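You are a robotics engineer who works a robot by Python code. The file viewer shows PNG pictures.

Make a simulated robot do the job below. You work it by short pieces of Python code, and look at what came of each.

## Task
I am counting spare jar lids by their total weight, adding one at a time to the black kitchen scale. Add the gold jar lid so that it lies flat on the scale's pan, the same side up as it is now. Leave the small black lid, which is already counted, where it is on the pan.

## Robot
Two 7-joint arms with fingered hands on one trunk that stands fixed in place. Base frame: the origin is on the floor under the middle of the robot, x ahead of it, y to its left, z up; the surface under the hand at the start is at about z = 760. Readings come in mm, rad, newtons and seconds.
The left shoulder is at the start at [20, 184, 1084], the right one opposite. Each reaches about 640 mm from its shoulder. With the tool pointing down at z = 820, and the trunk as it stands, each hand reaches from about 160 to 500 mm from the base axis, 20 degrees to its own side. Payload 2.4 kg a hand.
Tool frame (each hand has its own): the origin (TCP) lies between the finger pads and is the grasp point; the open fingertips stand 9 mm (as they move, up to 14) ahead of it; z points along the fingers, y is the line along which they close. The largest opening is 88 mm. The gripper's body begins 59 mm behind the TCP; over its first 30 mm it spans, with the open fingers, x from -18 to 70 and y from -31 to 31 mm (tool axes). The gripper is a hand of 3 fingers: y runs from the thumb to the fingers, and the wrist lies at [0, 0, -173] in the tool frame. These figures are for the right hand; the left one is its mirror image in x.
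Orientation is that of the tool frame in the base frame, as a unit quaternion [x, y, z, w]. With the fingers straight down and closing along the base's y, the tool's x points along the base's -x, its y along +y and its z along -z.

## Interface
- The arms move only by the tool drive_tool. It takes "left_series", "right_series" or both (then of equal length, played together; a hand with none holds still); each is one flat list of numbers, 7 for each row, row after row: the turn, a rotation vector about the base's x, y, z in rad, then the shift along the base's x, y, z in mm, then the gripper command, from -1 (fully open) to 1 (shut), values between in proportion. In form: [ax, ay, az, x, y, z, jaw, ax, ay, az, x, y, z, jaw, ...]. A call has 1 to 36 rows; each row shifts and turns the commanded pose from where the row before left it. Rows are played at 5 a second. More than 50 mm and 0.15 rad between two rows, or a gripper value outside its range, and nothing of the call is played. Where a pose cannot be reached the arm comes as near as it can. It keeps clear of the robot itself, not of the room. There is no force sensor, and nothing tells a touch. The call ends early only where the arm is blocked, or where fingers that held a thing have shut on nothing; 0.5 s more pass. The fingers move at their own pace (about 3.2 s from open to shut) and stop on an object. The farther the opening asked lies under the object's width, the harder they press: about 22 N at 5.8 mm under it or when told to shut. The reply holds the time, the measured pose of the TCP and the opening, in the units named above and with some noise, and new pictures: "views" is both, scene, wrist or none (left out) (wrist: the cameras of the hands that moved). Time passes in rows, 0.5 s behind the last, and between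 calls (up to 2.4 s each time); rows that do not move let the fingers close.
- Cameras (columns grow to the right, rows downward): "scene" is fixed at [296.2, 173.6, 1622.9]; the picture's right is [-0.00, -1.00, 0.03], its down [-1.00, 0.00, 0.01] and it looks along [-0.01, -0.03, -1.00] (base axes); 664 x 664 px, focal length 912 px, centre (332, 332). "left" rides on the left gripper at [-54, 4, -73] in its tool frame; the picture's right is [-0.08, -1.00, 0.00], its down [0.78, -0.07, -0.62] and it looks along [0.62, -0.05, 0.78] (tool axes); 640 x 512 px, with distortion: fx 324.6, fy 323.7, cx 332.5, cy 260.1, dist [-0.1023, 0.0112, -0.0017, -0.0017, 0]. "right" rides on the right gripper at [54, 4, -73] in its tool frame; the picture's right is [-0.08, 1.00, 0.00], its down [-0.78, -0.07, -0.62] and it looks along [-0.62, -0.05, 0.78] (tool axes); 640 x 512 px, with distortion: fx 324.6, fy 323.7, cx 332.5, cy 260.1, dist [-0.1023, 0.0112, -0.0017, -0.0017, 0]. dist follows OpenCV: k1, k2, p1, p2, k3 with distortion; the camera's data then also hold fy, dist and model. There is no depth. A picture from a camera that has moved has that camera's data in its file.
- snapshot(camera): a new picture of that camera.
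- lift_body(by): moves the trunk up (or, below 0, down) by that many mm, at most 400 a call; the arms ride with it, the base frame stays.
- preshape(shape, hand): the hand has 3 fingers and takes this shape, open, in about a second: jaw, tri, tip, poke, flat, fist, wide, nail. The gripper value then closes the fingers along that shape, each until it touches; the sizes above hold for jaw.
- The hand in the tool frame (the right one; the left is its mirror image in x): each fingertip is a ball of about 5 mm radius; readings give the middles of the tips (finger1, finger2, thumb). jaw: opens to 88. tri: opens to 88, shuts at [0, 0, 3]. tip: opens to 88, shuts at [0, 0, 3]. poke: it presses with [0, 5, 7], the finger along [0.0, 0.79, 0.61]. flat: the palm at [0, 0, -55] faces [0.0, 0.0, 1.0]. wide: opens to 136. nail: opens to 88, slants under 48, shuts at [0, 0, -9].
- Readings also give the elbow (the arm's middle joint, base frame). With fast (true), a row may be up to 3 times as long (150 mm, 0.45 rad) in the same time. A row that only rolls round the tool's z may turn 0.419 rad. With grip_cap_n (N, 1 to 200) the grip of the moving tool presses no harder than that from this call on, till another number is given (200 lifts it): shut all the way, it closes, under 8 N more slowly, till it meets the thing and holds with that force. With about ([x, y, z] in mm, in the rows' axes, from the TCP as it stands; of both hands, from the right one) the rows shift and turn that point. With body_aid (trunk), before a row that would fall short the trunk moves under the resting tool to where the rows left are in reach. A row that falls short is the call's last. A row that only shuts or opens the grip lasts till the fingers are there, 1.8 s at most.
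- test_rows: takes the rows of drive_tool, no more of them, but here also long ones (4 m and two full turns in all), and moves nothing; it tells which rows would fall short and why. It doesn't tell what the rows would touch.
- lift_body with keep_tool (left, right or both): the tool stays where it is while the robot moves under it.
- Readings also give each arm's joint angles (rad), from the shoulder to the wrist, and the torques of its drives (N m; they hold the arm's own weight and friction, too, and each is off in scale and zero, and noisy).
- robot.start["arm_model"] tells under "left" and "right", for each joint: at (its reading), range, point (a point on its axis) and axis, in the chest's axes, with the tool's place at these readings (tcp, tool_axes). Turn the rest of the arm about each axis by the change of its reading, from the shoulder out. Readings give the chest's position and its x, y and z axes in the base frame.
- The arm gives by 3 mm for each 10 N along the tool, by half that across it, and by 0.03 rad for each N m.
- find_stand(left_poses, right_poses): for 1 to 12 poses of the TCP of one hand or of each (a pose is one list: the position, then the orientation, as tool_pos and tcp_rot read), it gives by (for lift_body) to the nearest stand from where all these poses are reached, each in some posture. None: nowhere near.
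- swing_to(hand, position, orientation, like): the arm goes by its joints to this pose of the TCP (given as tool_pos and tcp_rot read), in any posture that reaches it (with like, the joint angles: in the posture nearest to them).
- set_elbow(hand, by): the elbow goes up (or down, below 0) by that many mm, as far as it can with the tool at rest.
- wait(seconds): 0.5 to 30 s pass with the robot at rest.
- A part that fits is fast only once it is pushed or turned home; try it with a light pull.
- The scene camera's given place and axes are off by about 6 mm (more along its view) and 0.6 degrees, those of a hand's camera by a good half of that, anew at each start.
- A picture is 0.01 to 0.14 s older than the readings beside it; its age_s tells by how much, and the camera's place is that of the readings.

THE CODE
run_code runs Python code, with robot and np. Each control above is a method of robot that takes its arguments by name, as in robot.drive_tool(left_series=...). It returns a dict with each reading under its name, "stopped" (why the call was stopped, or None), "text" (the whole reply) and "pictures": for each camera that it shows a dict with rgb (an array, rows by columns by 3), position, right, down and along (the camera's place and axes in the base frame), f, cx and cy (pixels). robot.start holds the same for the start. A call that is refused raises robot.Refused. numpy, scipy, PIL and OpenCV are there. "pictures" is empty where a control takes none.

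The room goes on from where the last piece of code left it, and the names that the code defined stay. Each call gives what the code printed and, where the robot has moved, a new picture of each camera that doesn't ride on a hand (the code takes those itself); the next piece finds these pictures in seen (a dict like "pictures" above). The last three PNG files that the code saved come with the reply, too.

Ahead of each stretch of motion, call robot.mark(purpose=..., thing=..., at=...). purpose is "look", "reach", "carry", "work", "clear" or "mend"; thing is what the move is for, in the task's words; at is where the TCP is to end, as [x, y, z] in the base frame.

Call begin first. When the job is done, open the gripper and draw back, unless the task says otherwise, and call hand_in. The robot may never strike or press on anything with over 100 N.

Request:
begin()

```text
The code runs in /workdir/runs/start0.
time_s: 0.0
left_tool_pos: [301.8, 255.1, 972.2]
left_tcp_rot: [0.001, 1.0, 0.0, 0.0]
left_grip_width: 87.9
left_shape: jaw
left_fingertips: [[-7.5, 48.8, 3.5], [7.7, 49.1, 3.1], [-0.3, -50.0, 2.5]]
left_joint angles: [2.705, 0.012, -0.293, 1.977, 0.164, -0.749, 1.178]
left_joint torques: [5.27, -1.41, -0.07, -1.96, 0.03, 0.02, 0.01]
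left_elbow: [145.2, 195.6, 1292.1]
right_tool_pos: [326.0, -3.3, 957.6]
right_tcp_rot: [0.0, 1.0, -0.001, 0.0]
right_grip_width: 88.1
right_shape: jaw
right_fingertips: [[8.1, 48.6, 3.9], [-8.3, 48.8, 4.4], [0.3, -49.6, 3.1]]
right_joint angles: [2.337, -0.033, 0.77, 1.602, -0.623, -0.983, -0.583]
right_joint torques: [5.61, 1.72, 2.01, -1.42, -0.03, -0.01, -0.03]
right_elbow: [204.3, -156.7, 1234.6]
trunk travel left (down, up): [-298.0, 532.0]
chest position: [0.0, 0.7, 1085.1]
chest axes: [[1.0, -0.0002, -0.0003], [0.0002, 1.0, -0.0001], [0.0003, 0.0001, 1.0]]
at 0 s; pictures: scene
```

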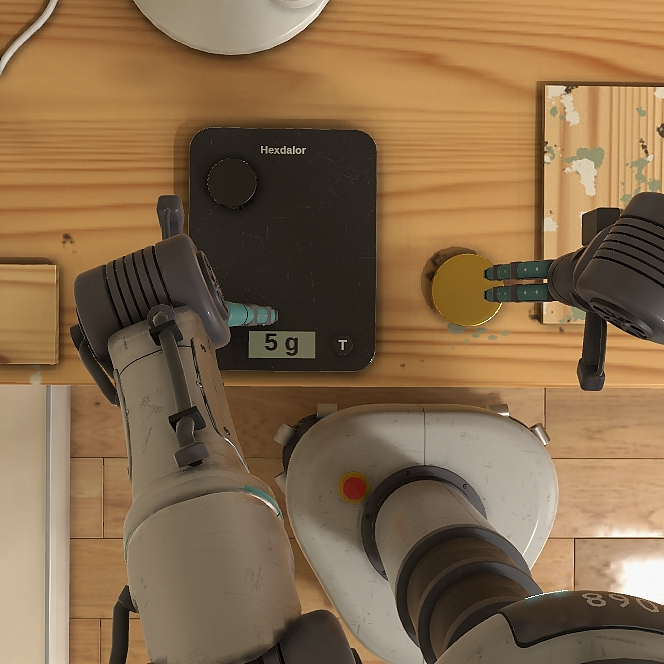

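```python
from PIL import Image
import cv2
print(robot.start.keys())
P={}
for c in ['scene','left','right']:
    r=robot.snapshot(camera=c)
    p=r['pictures'][c]; P[c]=p
    print(c,{k:v for k,v in p.items() if k!='rgb'})
    Image.fromarray(p['rgb']).resize((p['rgb'].shape[1]*2,p['rgb'].shape[0]*2),Image.LANCZOS).save(c+'.png')
print(robot.start['arm_model'])
```

```text
dict_keys(['stopped', 'text', 'time_s', 'left_tool_pos', 'left_tcp_rot', 'left_grip_width', 'left_shape', 'left_fingertips', 'left_joint angles', 'left_joint torques', 'left_elbow', 'right_tool_pos', 'right_tcp_rot', 'right_grip_width', 'right_shape', 'right_fingertips', 'right_joint angles', 'right_joint torques', 'right_elbow', 'trunk travel left (down, up)', 'chest position', 'chest axes', 'pictures', 'arm_model'])
scene {'position': array([ 296.2,  173.6, 1622.9]), 'right': array([-2.000e-04, -9.996e-01,  2.830e-02]), 'down': array([-1.0e+00,  4.0e-04,  5.3e-03]), 'along': array([-0.0053, -0.0283, -0.9996]), 'f': 912.2, 'cx': 332.0, 'cy': 332.0, 'age_s': 0.083}
left {'position': array([ 355.7,  259.9, 1046.4]), 'right': array([ 8.510e-02, -9.963e-01,  1.000e-04]), 'down': array([-0.7804, -0.0666,  0.6217]), 'along': array([-0.6195, -0.053 , -0.7832]), 'f': 324.6, 'cx': 332.5, 'cy': 260.1, 'fy': 323.7, 'dist': array([-0.1023,  0.0112, -0.0017, -0.0017,  0.    ]), 'model': 'radial', 'age_s': 0.027}
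right {'position': array([ 273.5,    1.2, 1033. ]), 'right': array([ 8.440e-02,  9.964e-01, -5.000e-04]), 'down': array([ 0.7796, -0.0658,  0.6228]), 'along': array([ 0.6206, -0.0529, -0.7824]), 'f': 324.6, 'cx': 332.5, 'cy': 260.1, 'fy': 323.7, 'dist': array([-0.1023,  0.0112, -0.0017, -0.0017,  0.    ]), 'model': 'radial', 'age_s': 0.028}
{'left': {'at': [2.70543, 0.01169, -0.29252, 1.97711, 0.16493, -0.74857, 1.1781], 'range': [[-1.15192, 2.96706], [-0.40143, 2.56563], [-2.56563, 2.56563], [0.03491, 2.51327], [-2.86234, 2.86234], [-2.00713, 2.00713], [-3.00197, 3.00197]], 'point': [[19.7, 123.1, 0.2], [19.7, 184.2, 0.2], [50.0, 185.1, 65.3], [143.4, 194.6, 206.4], [207.0, 216.2, 172.2], [301.5, 255.3, 62.3], [301.5, 255.3, 7.3]], 'axis': [[0.0, -1.0, -0.0001], [-0.9065, 0.0, 0.4222], [-0.4222, -0.0116, -0.9064], [-0.2661, 0.9574, 0.1117], [-0.6291, -0.2603, 0.7324], [0.3824, -0.924, 0.0], [-0.0003, -0.0001, 1.0]], 'slides': [False, False, False, False, False, False, False], 'tcp': [301.5, 255.3, -110.8], 'tool_axes': [[-1.0, 0.0002, -0.0003], [0.0002, 1.0, 0.0001], [0.0003, 0.0001, -1.0]]}, 'right': {'at': [2.33717, -0.03351, 0.77039, 1.60151, -0.62378, -0.98245, -0.58277], 'range': [[-1.15192, 2.96706], [-0.40143, 2.56563], [-2.56563, 2.56563], [0.03491, 2.51327], [-2.86234, 2.86234], [-2.00713, 2.00713], [-3.00197, 3.00197]], 'point': [[19.7, -123.3, 0.2], [19.7, -184.4, 0.2], [71.4, -182.0, 50.0], [204.5, -158.2, 152.1], [256.2, -107.6, 130.7], [325.0, -3.3, 47.5], [325.1, -3.3, -7.5]], 'axis': [[0.0, -1.0, -0.0001], [0.6937, 0.0, -0.7203], [0.7199, 0.0335, 0.6933], [-0.5004, 0.7172, 0.485], [0.4587, 0.6947, -0.554], [0.8351, -0.5501, 0.0016], [0.002, 0.0001, -1.0]], 'slides': [False, False, False, False, False, False, False], 'tcp': [325.4, -3.3, -125.6], 'tool_axes':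 [[-1.0, -0.0003, -0.002], [-0.0003, 1.0, 0.0001], [0.002, 0.0001, -1.0]]}}
at 0 s; pictures: scene.png, left.png, right.png
```

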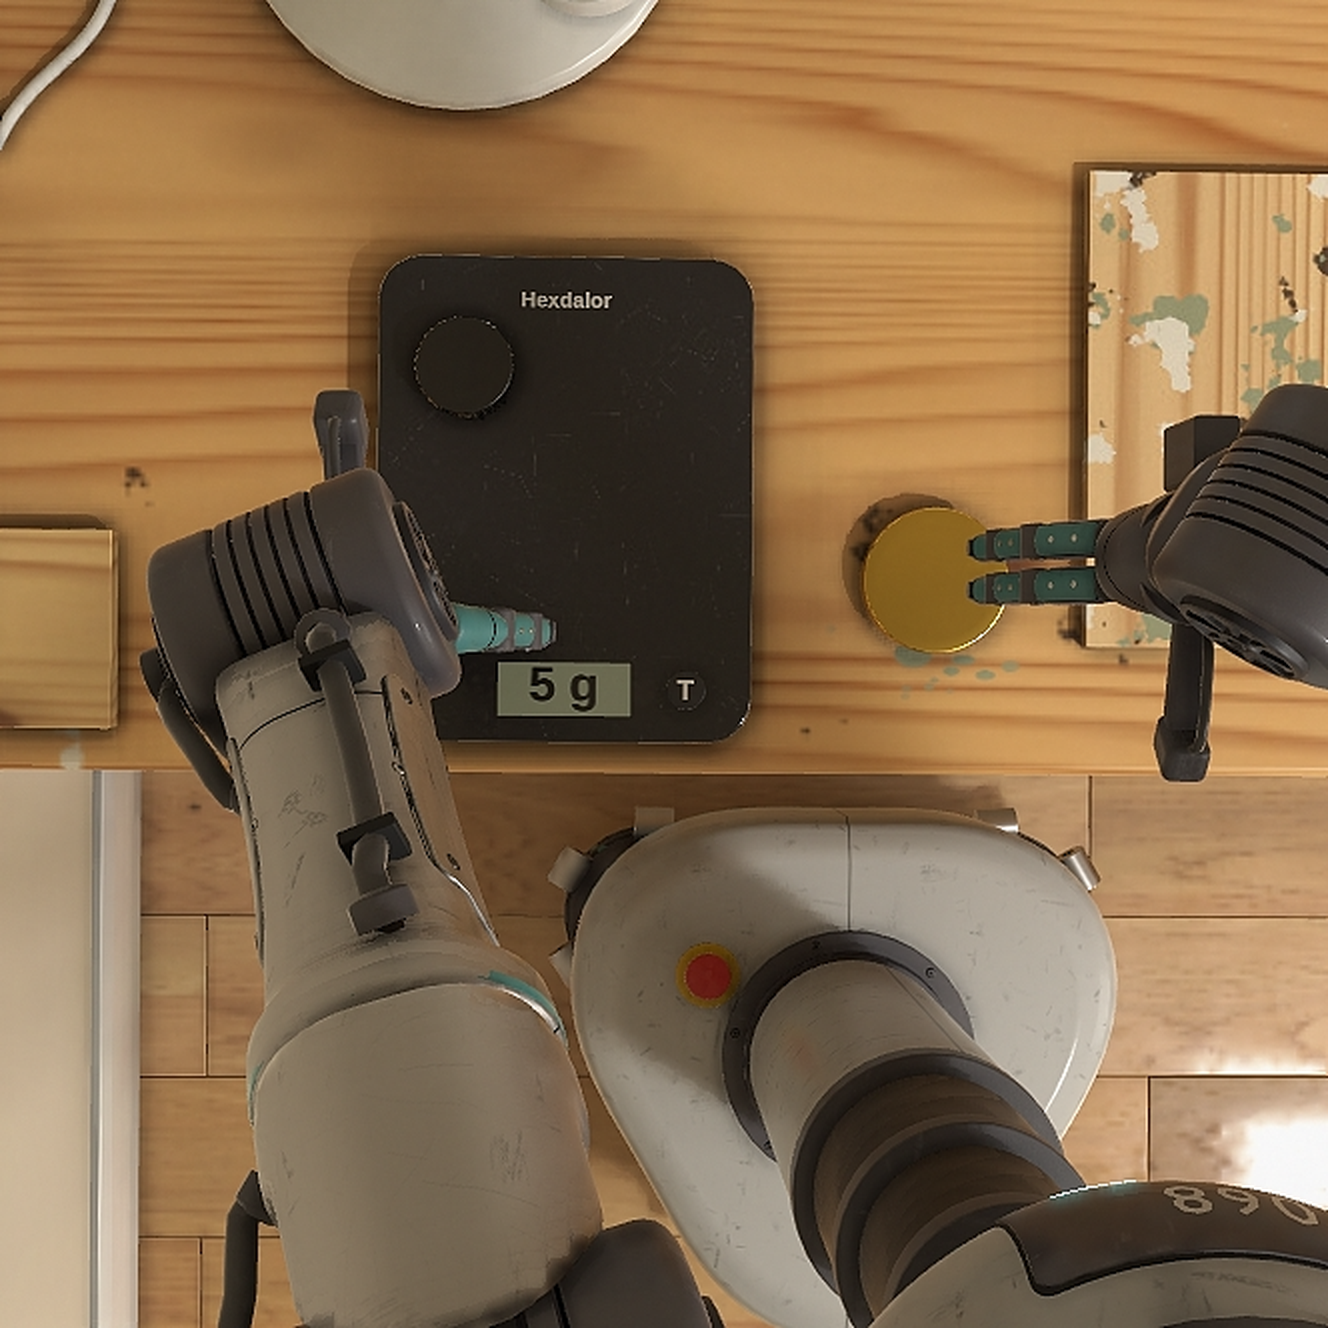

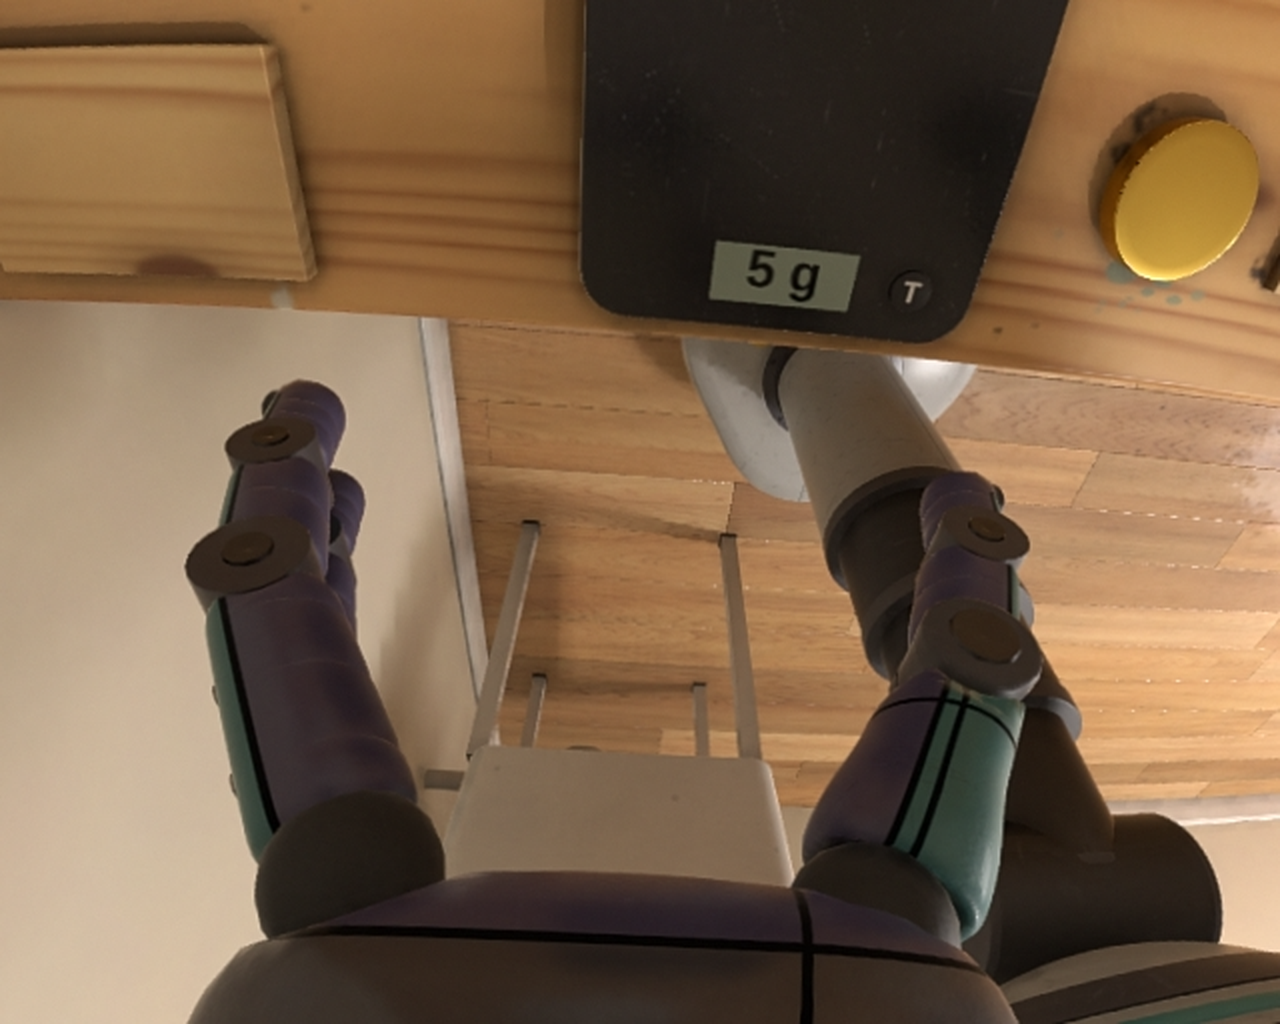

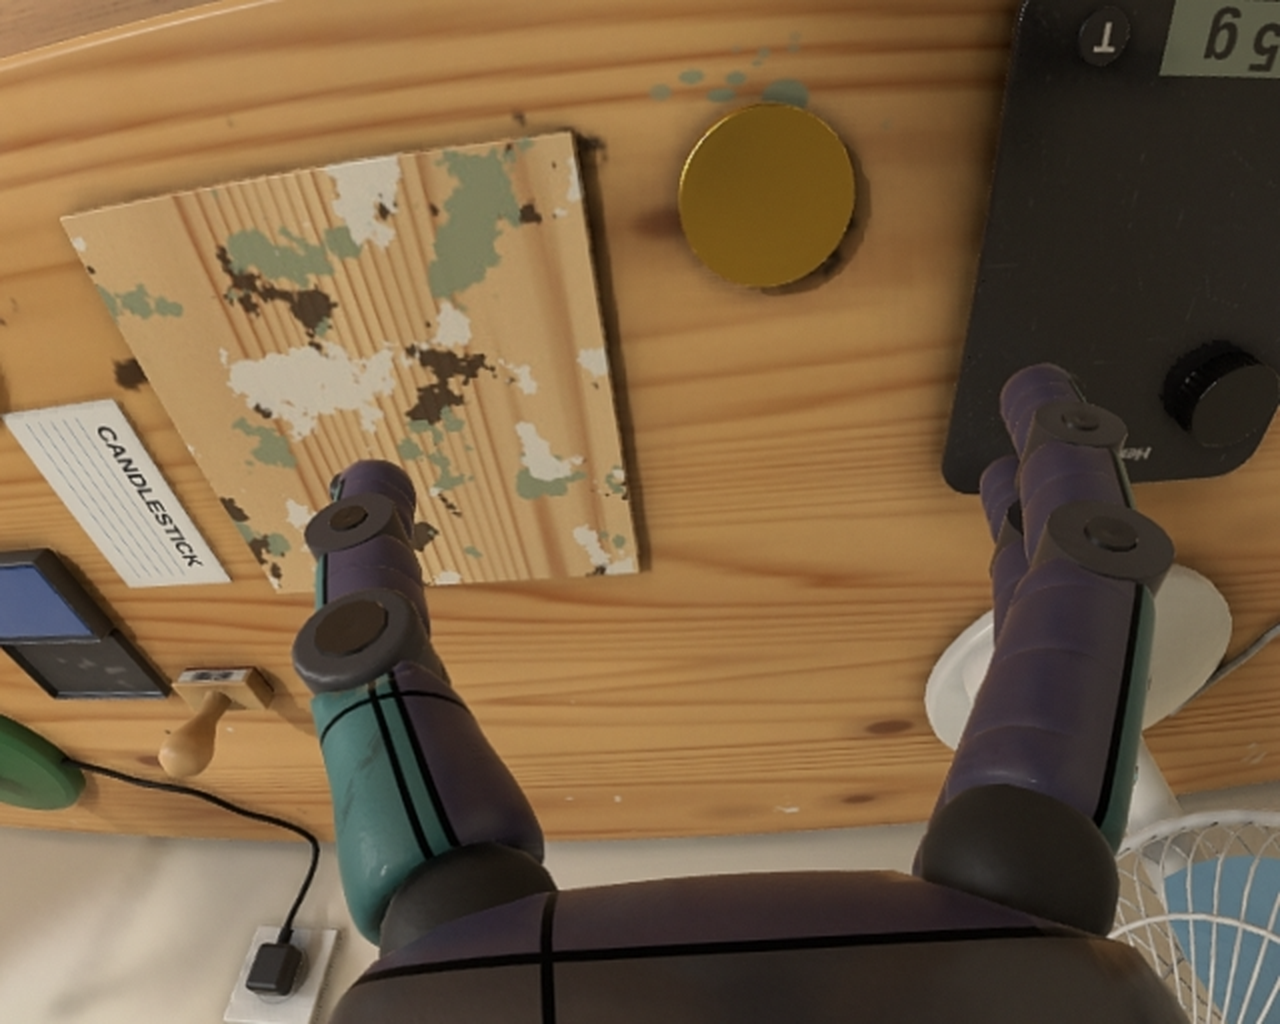

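```python
def crop(p,x0,y0,x1,y1,s,name,gamma=1):
    a=p['rgb'][y0:y1,x0:x1]
    a=(255*(a/255.)**gamma).astype(np.uint8)
    Image.fromarray(a).resize(((x1-x0)*s,(y1-y0)*s),Image.BICUBIC).save(name)
crop(P['scene'],410,230,550,350,8,'a.png')
crop(P['left'],520,30,640,160,8,'b.png')
crop(P['right'],320,30,450,160,8,'c.png')
```

```text
at 0 s; pictures: a.png, b.png, c.png
```

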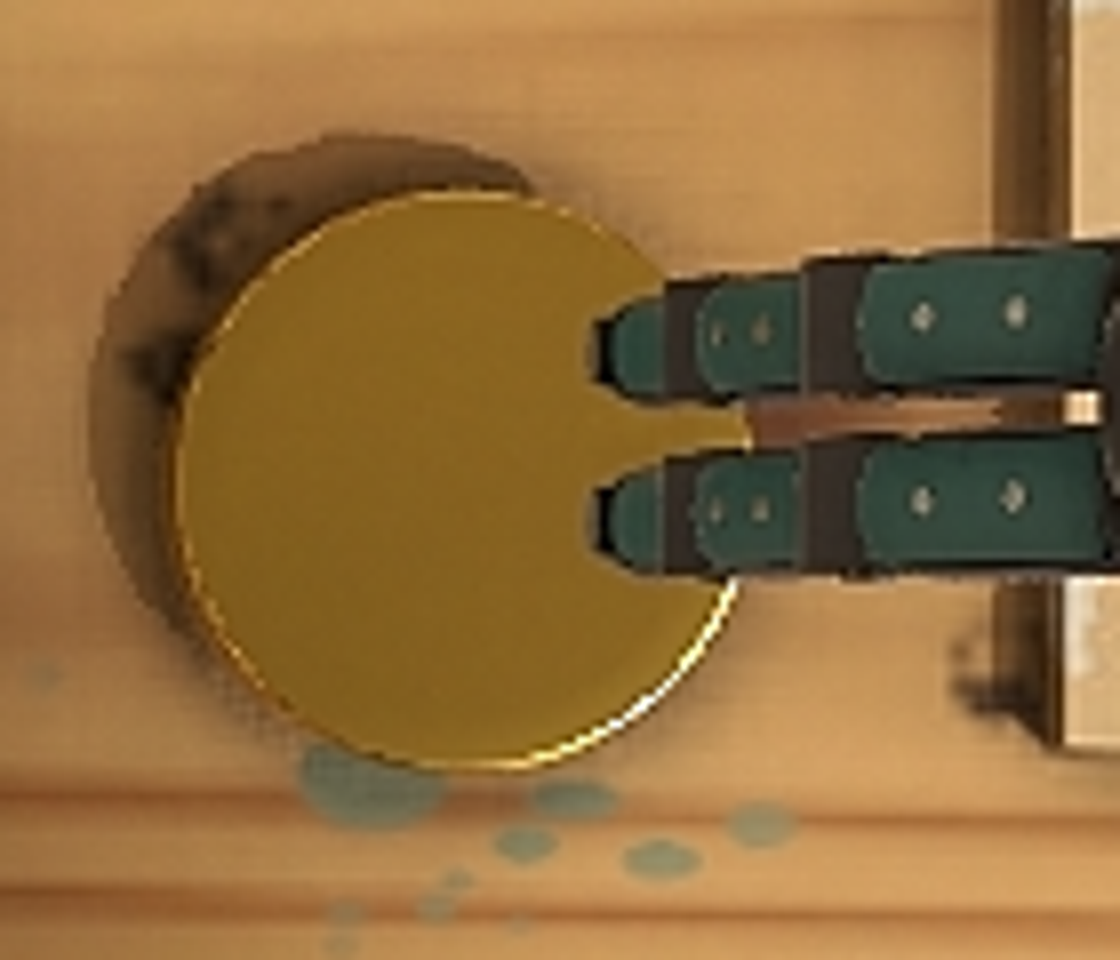

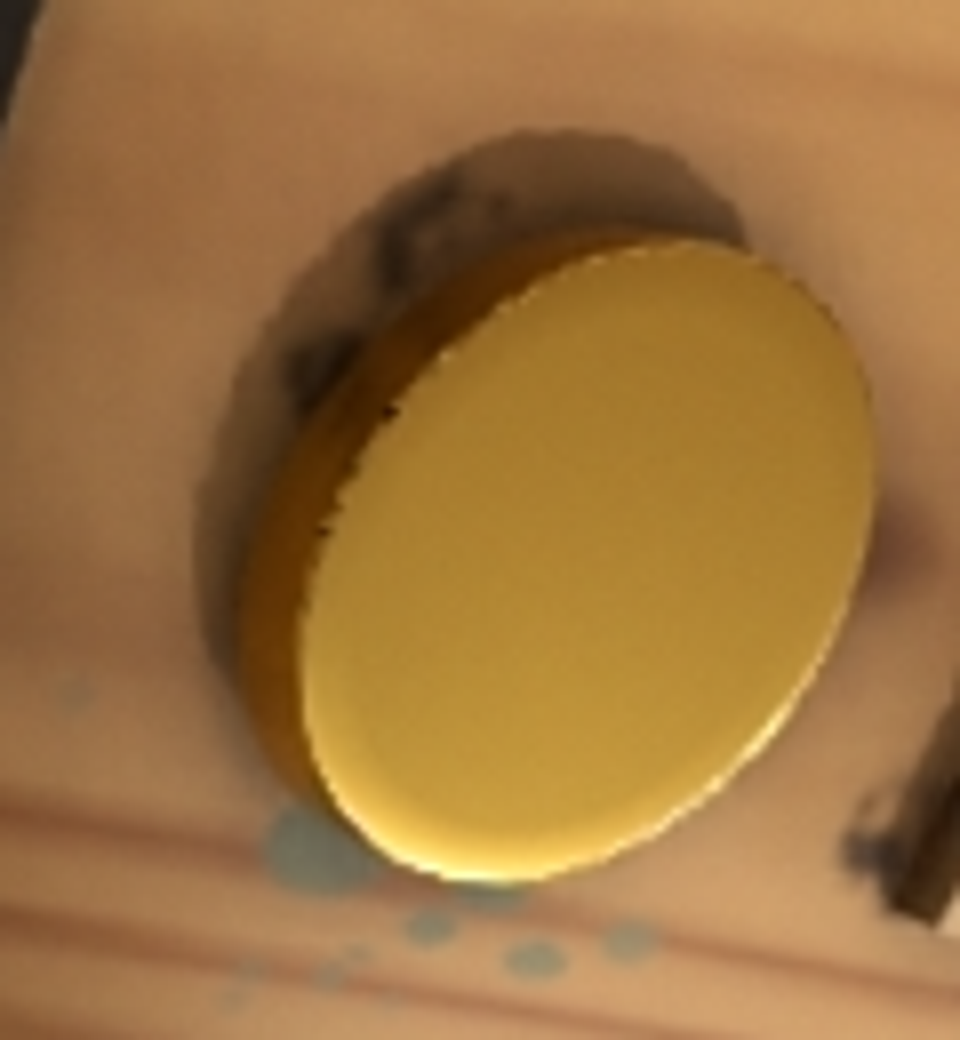

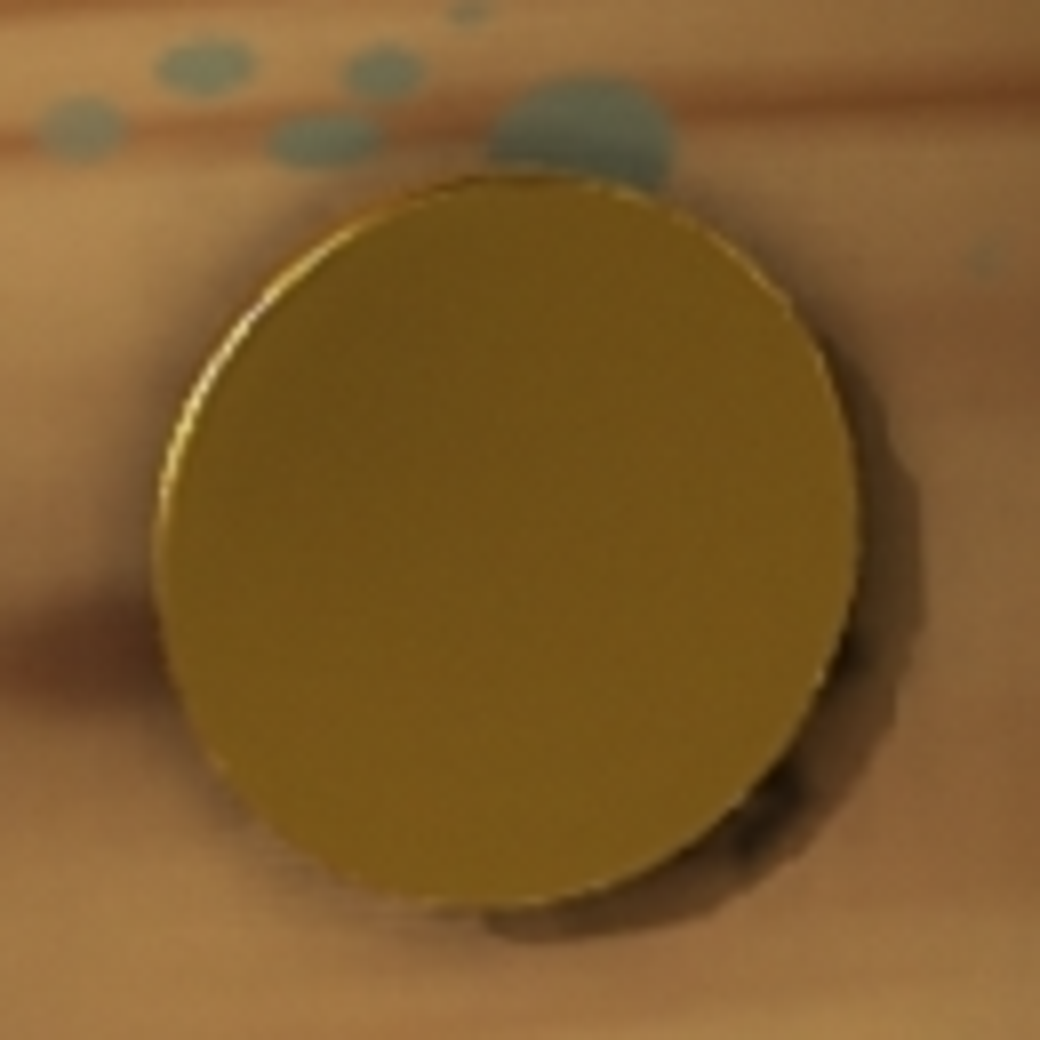

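```python
from scipy.optimize import least_squares
from scipy.spatial.transform import Rotation as Rot
def ray(p,uv):
    u,v=uv
    if 'dist' in p:
        K=np.array([[p['f'],0,p['cx']],[0,p['fy'],p['cy']],[0,0,1]])
        n=cv2.undistortPointsIter(np.array([[[u,v]]],float),K,np.array(p['dist'],float),None,None,(cv2.TERM_CRITERIA_COUNT|cv2.TERM_CRITERIA_EPS,100,1e-9))[0,0]
    else: n=[(u-p['cx'])/p['f'],(v-p['cy'])/p['f']]
    d=p['along']+n[0]*p['right']+n[1]*p['down']
    return np.array(p['position'],float),d/np.linalg.norm(d)
def onz(p,uv,z):
    o,d=ray(p,uv); return o+d*(z-o[2])/d[2]
def proj(p,X):
    X=np.atleast_2d(X)-p['position']
    c=np.stack([X@p['right'],X@p['down'],X@p['along']],1)
    K=np.array([[p['f'],0,p['cx']],[0,p.get('fy',p['f']),p['cy']],[0,0,1]])
    return cv2.projectPoints(c,np.zeros(3),np.zeros(3),K,np.array(p.get('dist',np.zeros(5)),float))[0][:,0]
def tri(obs):
    A=np.zeros((3,3));b=np.zeros(3);rs=[ray(p,uv) for p,uv in obs]
    for o,d in rs:
        M=np.eye(3)-np.outer(d,d);A+=M;b+=M@o
    X=np.linalg.solve(A,b)
    return X.round(1),[round(float(np.linalg.norm(np.cross(X-o,d))),1) for o,d in rs]
S,L,R=P['scene'],P['left'],P['right']
sa=lambda u,v:(410+u/8,230+v/8)
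lb=lambda u,v:(520+u/8,30+v/8)
rc=lambda u,v:(320+u/8,30+v/8)
pts={'spot1':[sa(762,824),lb(628,940),rc(83,130)],
'spot2':[sa(662,859),lb(535,959),rc(205,67)],
'spot3':[sa(526,843),lb(430,926),rc(383,72)],
'T':[(342.7,345),(456,146),(552,19.5)],
'dispTR':[(315.3,331.7),(430,127.7),(580,37.5)],
}
for k,(a,b,c) in pts.items():
    print(k,'all',tri([(S,a),(L,b),(R,c)]),'LR',tri([(L,b),(R,c)]),'SL',tri([(S,a),(L,b)]),'SR',tri([(S,a),(R,c)]))
ed={'S':[sa(*q) for q in [(465,190),(176,480),(470,772),(752,440),(260,275),(660,700),(255,685),(600,225)]],
'L':[lb(*q) for q in [(680,240),(875,450),(800,705),(650,835),(490,882),(340,810),(301,650),(345,490),(445,355),(560,268),(810,295)]],
'R':[rc(*q) for q in [(520,172),(858,520),(490,909),(156,560),(260,300),(760,270),(750,795),(230,785)]]}
def circ(Q):
    A=np.c_[2*Q[:,:2],np.ones(len(Q))];s=np.linalg.lstsq(A,(Q[:,:2]**2).sum(1),rcond=None)[0]
    r=np.sqrt(s[2]+s[0]**2+s[1]**2);return s[:2].round(1),round(2*r,1),np.std(np.linalg.norm(Q[:,:2]-s[:2],axis=1)).round(2)
for z in [765,770,773,776,780]:
    print(z,[ (k,circ(np.array([onz(p,q,z) for q in ed[k]]))) for k,p in zip('SLR',(S,L,R))])
```

```text
spot1 all (array([289.4,  -7.2, 757.9]), [8.9, 5.4, 6.0]) LR (array([289.3,  -0.9, 760.5]), [2.8, 2.8]) SL (array([286.4, -18.2, 742.1]), [4.4, 4.4]) SR (array([289.4,  -1.7, 821.2]), [1.7, 1.7])
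spot2 all (array([285.3,   4.6, 758.6]), [8.6, 5.3, 5.6]) LR (array([285.2,  10.4, 760.5]), [2.7, 2.7]) SL (array([282.2,  -5.8, 742.8]), [4.3, 4.3]) SR (array([286. ,   7.6, 814. ]), [1.1, 1.1])
spot3 all (array([287.1,  20.9, 759.2]), [8.5, 5.4, 5.2]) LR (array([286.9,  26.3, 760.5]), [2.5, 2.5]) SL (array([284.1,  10.8, 742.6]), [4.4, 4.4]) SR (array([287.7,  21.2, 805.4]), [1.1, 1.1])
T all (array([278.7, 145.7, 783.3]), [5.8, 5.1, 2.1]) LR (array([278.1, 149.3, 781.8]), [2.1, 2.1]) SL (array([276. , 142.1, 769.6]), [4.4, 4.4]) SR (array([279.9, 140.5, 795.4]), [0.1, 0.1])
dispTR all (array([290.3, 170.7, 781.6]), [5.8, 5.0, 1.5]) LR (array([289.5, 174.4, 779.6]), [1.7, 1.7]) SL (array([288.3, 168. , 767.3]), [4.7, 4.7]) SR (array([291.1, 165.4, 791.7]), [0.9, 0.9])
765 [('S', (array([331. ,  20.6]), np.float64(68.8), np.float64(0.12))), ('L', (array([324.8,  30.7]), np.float64(67.1), np.float64(0.45))), ('R', (array([332.2,  35.9]), np.float64(68.1), np.float64(0.14)))]
770 [('S', (array([330.8,  21.5]), np.float64(68.4), np.float64(0.12))), ('L', (array([325.4,  34.8]), np.float64(66.0), np.float64(0.44))), ('R', (array([331.1,  35.2]), np.float64(66.9), np.float64(0.13)))]
773 [('S', (array([330.7,  22. ]), np.float64(68.2), np.float64(0.12))), ('L', (array([325.7,  37.2]), np.float64(65.2), np.float64(0.44))), ('R', (array([330.4,  34.9]), np.float64(66.1), np.float64(0.13)))]
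776 [('S', (array([330.6,  22.6]), np.float64(68.0), np.float64(0.12))), ('L', (array([326.1,  39.7]), np.float64(64.5), np.float64(0.43))), ('R', (array([329.8,  34.5]), np.float64(65.4), np.float64(0.13)))]
780 [('S', (array([330.4,  23.3]), np.float64(67.6), np.float64(0.12))), ('L', (array([326.5,  42.9]), np.float64(63.6), np.float64(0.42))), ('R', (array([328.9,  33.9]), np.float64(64.3), np.float64(0.13)))]
at 0 s; pictures: none, as the robot has not moved
```

```python
bot=[lb(*q) for q in [(240,620),(250,540),(300,432),(400,312),(480,258),(560,233),(255,730),(290,795)]]
for ztop in [770,772]:
    c,D,_=circ(np.array([onz(L,q,ztop) for q in ed['L']]))
    f=lambda z:[np.linalg.norm(onz(L,q,z[0])[:2]-c)-D/2 for q in bot]
    s=least_squares(f,[760]);print(ztop,s.x,np.round(s.fun,1))
print('board edge',onz(R,(287,66),770),onz(R,(319,286),770))
print('scale right edge',onz(R,(505,25),780),onz(R,(474,225),780),onz(L,(533,2),780),onz(L,(486,150),780))
print('scale left edge',onz(L,(293,2),780),onz(L,(290,135),780))
print('scene scale',[onz(S,q,780).round() for q in [(190,150),(376,150),(283,128),(283,371),(283,331)]])
print('black lid',onz(S,(232,183),792),onz(R,(616,201),792),onz(S,(207,183),792))
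q=[0,1,0,0]
print(robot.find_stand(right_poses=[[329,35,773]+q,[375,185,793]+q])['text'])
print(robot.find_stand(left_poses=[[329,35,773]+q,[375,185,793]+q])['text'])
crop(S,170,110,400,390,4,'a.png',0.55)
crop(L,270,0,550,190,4,'b.png',0.55)
crop(R,460,0,640,260,4,'c.png',0.55)
```

```text
770 [757.89266021] [-0.3  0.2 -0.1  0.1  0.2 -0.1 -0.2  0.4]
772 [759.91078951] [-0.3  0.2 -0.1  0.1  0.2 -0.1 -0.2  0.4]
board edge [301.23623511 -33.94532392 770.        ] [517.48672481 -34.57451345 770.        ]
scale right edge [283.46659338 116.43978911 780.        ] [443.48727753 119.75091793 780.        ] [383.39677042 122.87709302 780.        ] [275.22926808 121.913302   780.        ]
scale left edge [362.81724672 286.74116248 780.        ] [271.4798045  287.21722335 780.        ]
scene scale [array([459., 280., 780.]), array([460., 109., 780.]), array([480., 195., 780.]), array([256., 195., 780.]), array([293., 195., 780.])]
black lid [427.06784447 240.84236028 792.        ] [418.78085706 245.52046361 792.        ] [426.97131736 263.45474738 792.        ]
by: None
by: 100.0
at 0 s; pictures: scene, a.png, b.png, c.png
```

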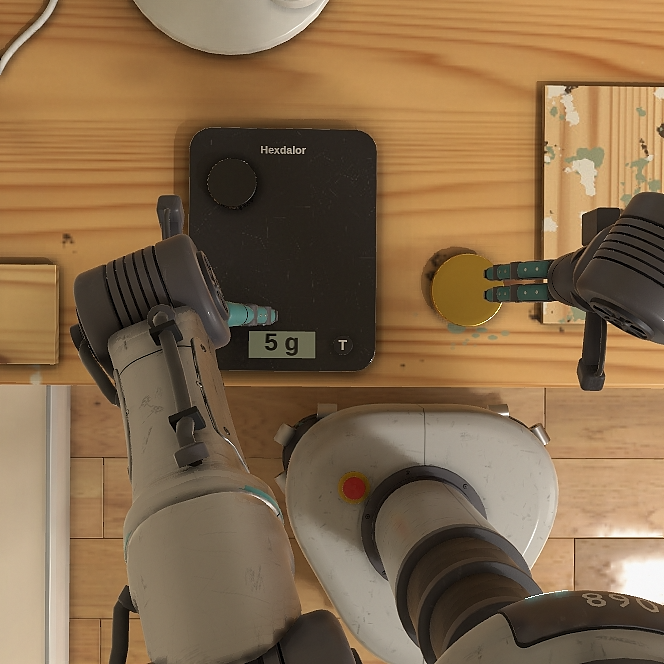

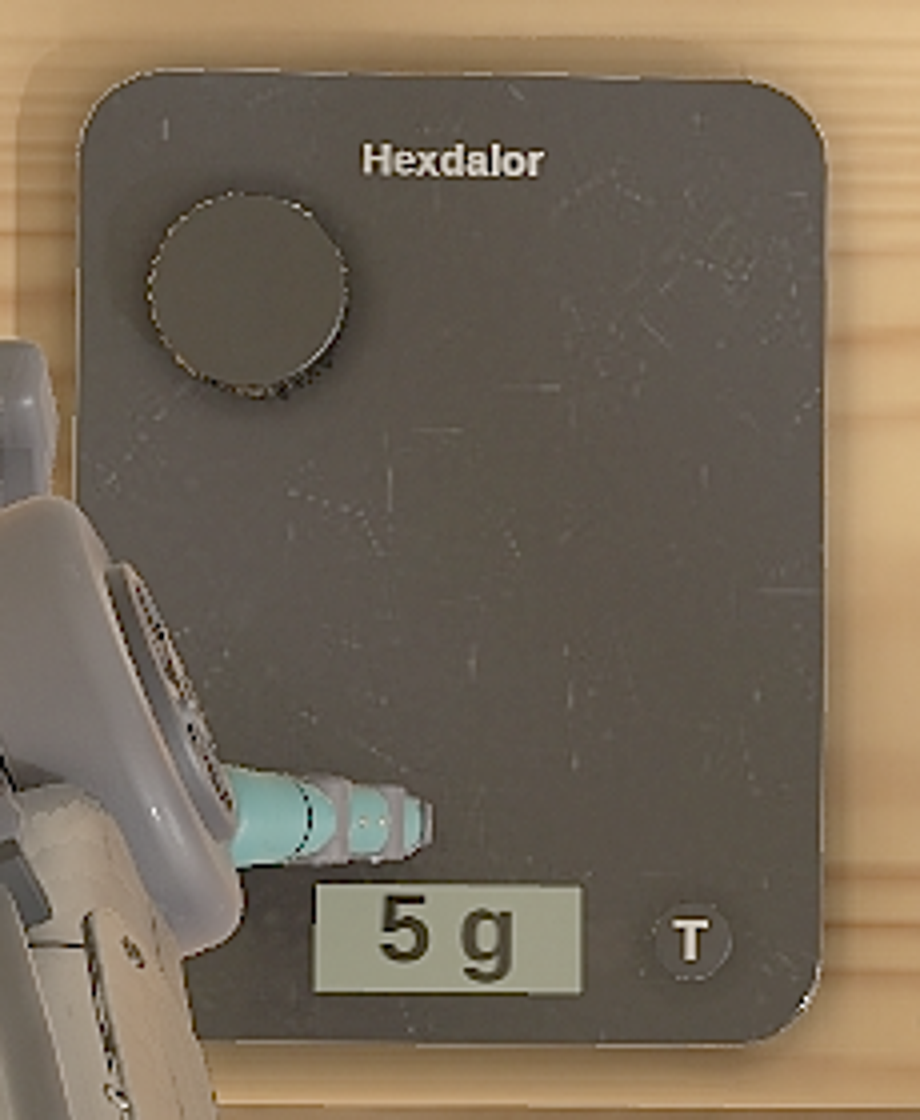

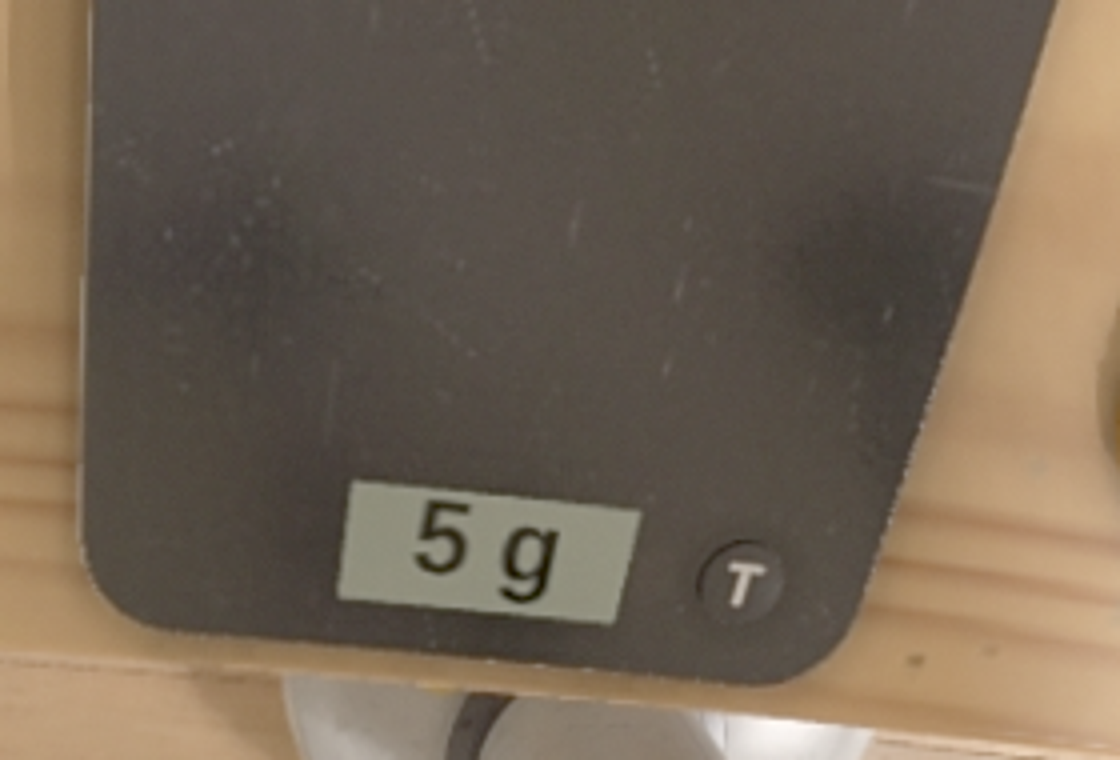

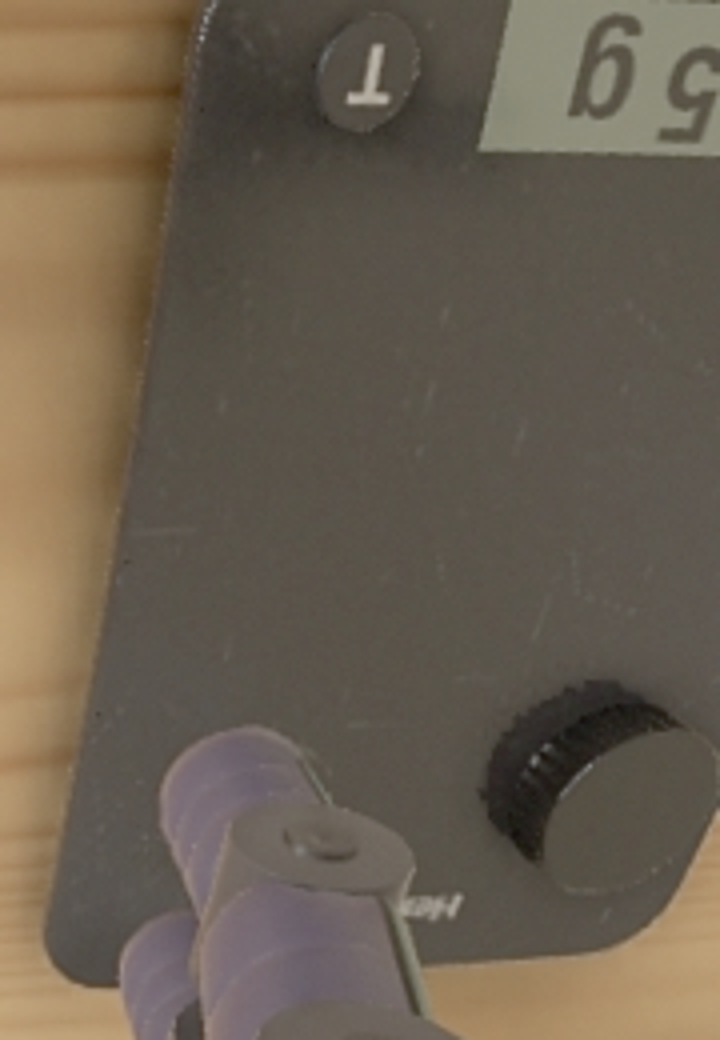

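```python
def sm(t): return t*t*(3-2*t)
def bez(ctrl,n,ease=sm):
    ctrl=np.array(ctrl,float);out=[]
    for i in range(n+1):
        t=ease(i/n);c=ctrl.copy()
        while len(c)>1:c=c[:-1]*(1-t)+c[1:]*t
        out.append(c[0])
    return np.array(out)
def rows(path,jaw,rot=None):
    d=np.diff(path,axis=0);n=len(d);j=np.broadcast_to(jaw,(n,))
    r=np.zeros((n,3)) if rot is None else np.outer(np.diff(sm(np.linspace(0,1,n+1))),rot)
    return [float(x) for i in range(n) for x in [*r[i],*d[i],j[i]]]
l0=np.array([301.6,255.3,973.]);r0=np.array([325.6,-3.3,958.5])
pl=bez([l0,[312,150,930],[329,35,890],[329,35,820]],12)
pr=np.vstack([bez([r0,[310,-150,958.5]],7),np.tile([310,-150,958.5],(5,1))])
ext=np.array([[329,35,772],[329,35,820],[372,185,820],[372,185,792],[372,185,880]])
t=robot.test_rows(left_series=rows(np.vstack([pl,ext]),-0.85),right_series=rows(np.vstack([pr,np.tile(pr[-1],(5,1))]),-1))
print(t['text']);print(np.linalg.norm(np.diff(pl,axis=0),axis=1).round())
```

```text
every row is in reach
left fingertips at the last pose, as now bent (base frame): [[380.0, 234.0, 877.0], [364.0, 234.0, 877.0], [372.0, 135.0, 877.0]]
right fingertips at the last pose, as now bent (base frame): [[302.0, -101.0, 955.0], [318.0, -101.0, 955.0], [310.0, -200.0, 956.0]]
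[ 7. 19. 28. 35. 38. 38. 34. 29. 23. 17. 11.  4.]
at 0 s; pictures: scene
```

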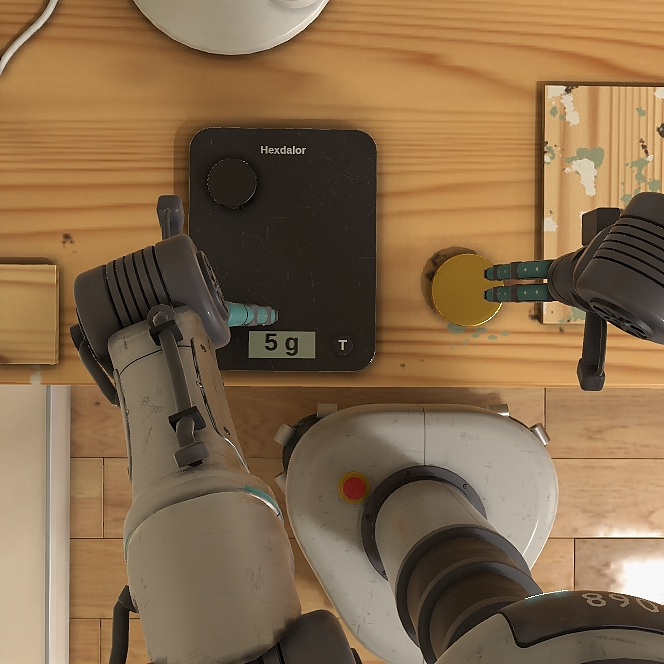

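```python
robot.mark(purpose="reach",thing="gold jar lid",at=[329,35,820])
r=robot.drive_tool(left_series=rows(pl,-0.85),right_series=rows(pr,-1),views='both')
print(r['text'])
P1=r['pictures'];r1=r
for c in ['left','right']:
    Image.fromarray(P1[c]['rgb']).resize((1280,1024),Image.LANCZOS).save(c+'.png')
```

```text
time_s: 2.9
left_tool_pos: [329.9, 35.3, 819.9]
left_tcp_rot: [0.001, 1.0, 0.0, 0.0]
left_grip_width: 81.0
left_shape: jaw
left_fingertips: [[-7.8, 46.0, 4.5], [7.8, 46.5, 3.6], [0.4, -46.1, 2.9]]
left_joint angles: [2.119, -0.346, 0.276, 1.621, -0.138, -0.468, 2.128]
left_joint torques: [6.54, 0.36, 0.13, -1.49, 0.09, 0.1, -0.01]
left_elbow: [225.1, 96.6, 1181.2]
right_tool_pos: [310.2, -150.5, 956.7]
right_tcp_rot: [0.0, 1.0, -0.001, 0.0]
right_grip_width: 88.1
right_shape: jaw
right_fingertips: [[8.1, 48.6, 3.9], [-8.3, 48.8, 4.4], [0.3, -49.6, 3.1]]
right_joint angles: [2.531, 0.41, 0.49, 1.988, -0.799, -0.894, -0.775]
right_joint torques: [4.7, -0.56, 2.33, -1.25, -0.01, -0.01, -0.02]
right_elbow: [168.2, -267.9, 1254.0]
left joints allow a turn about the tool's z of: [5.76, -1.047]
right joints allow a turn about the tool's z of: [4.887, -2.443]
trunk travel left (down, up): [-298.0, 532.0]
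chest position: [0.0, 0.5, 1085.2]
chest axes: [[1.0, 0.0, -0.0003], [0.0, 1.0, 0.0001], [0.0003, -0.0001, 1.0]]
at 3 s; pictures: scene, left.png, right.png
```

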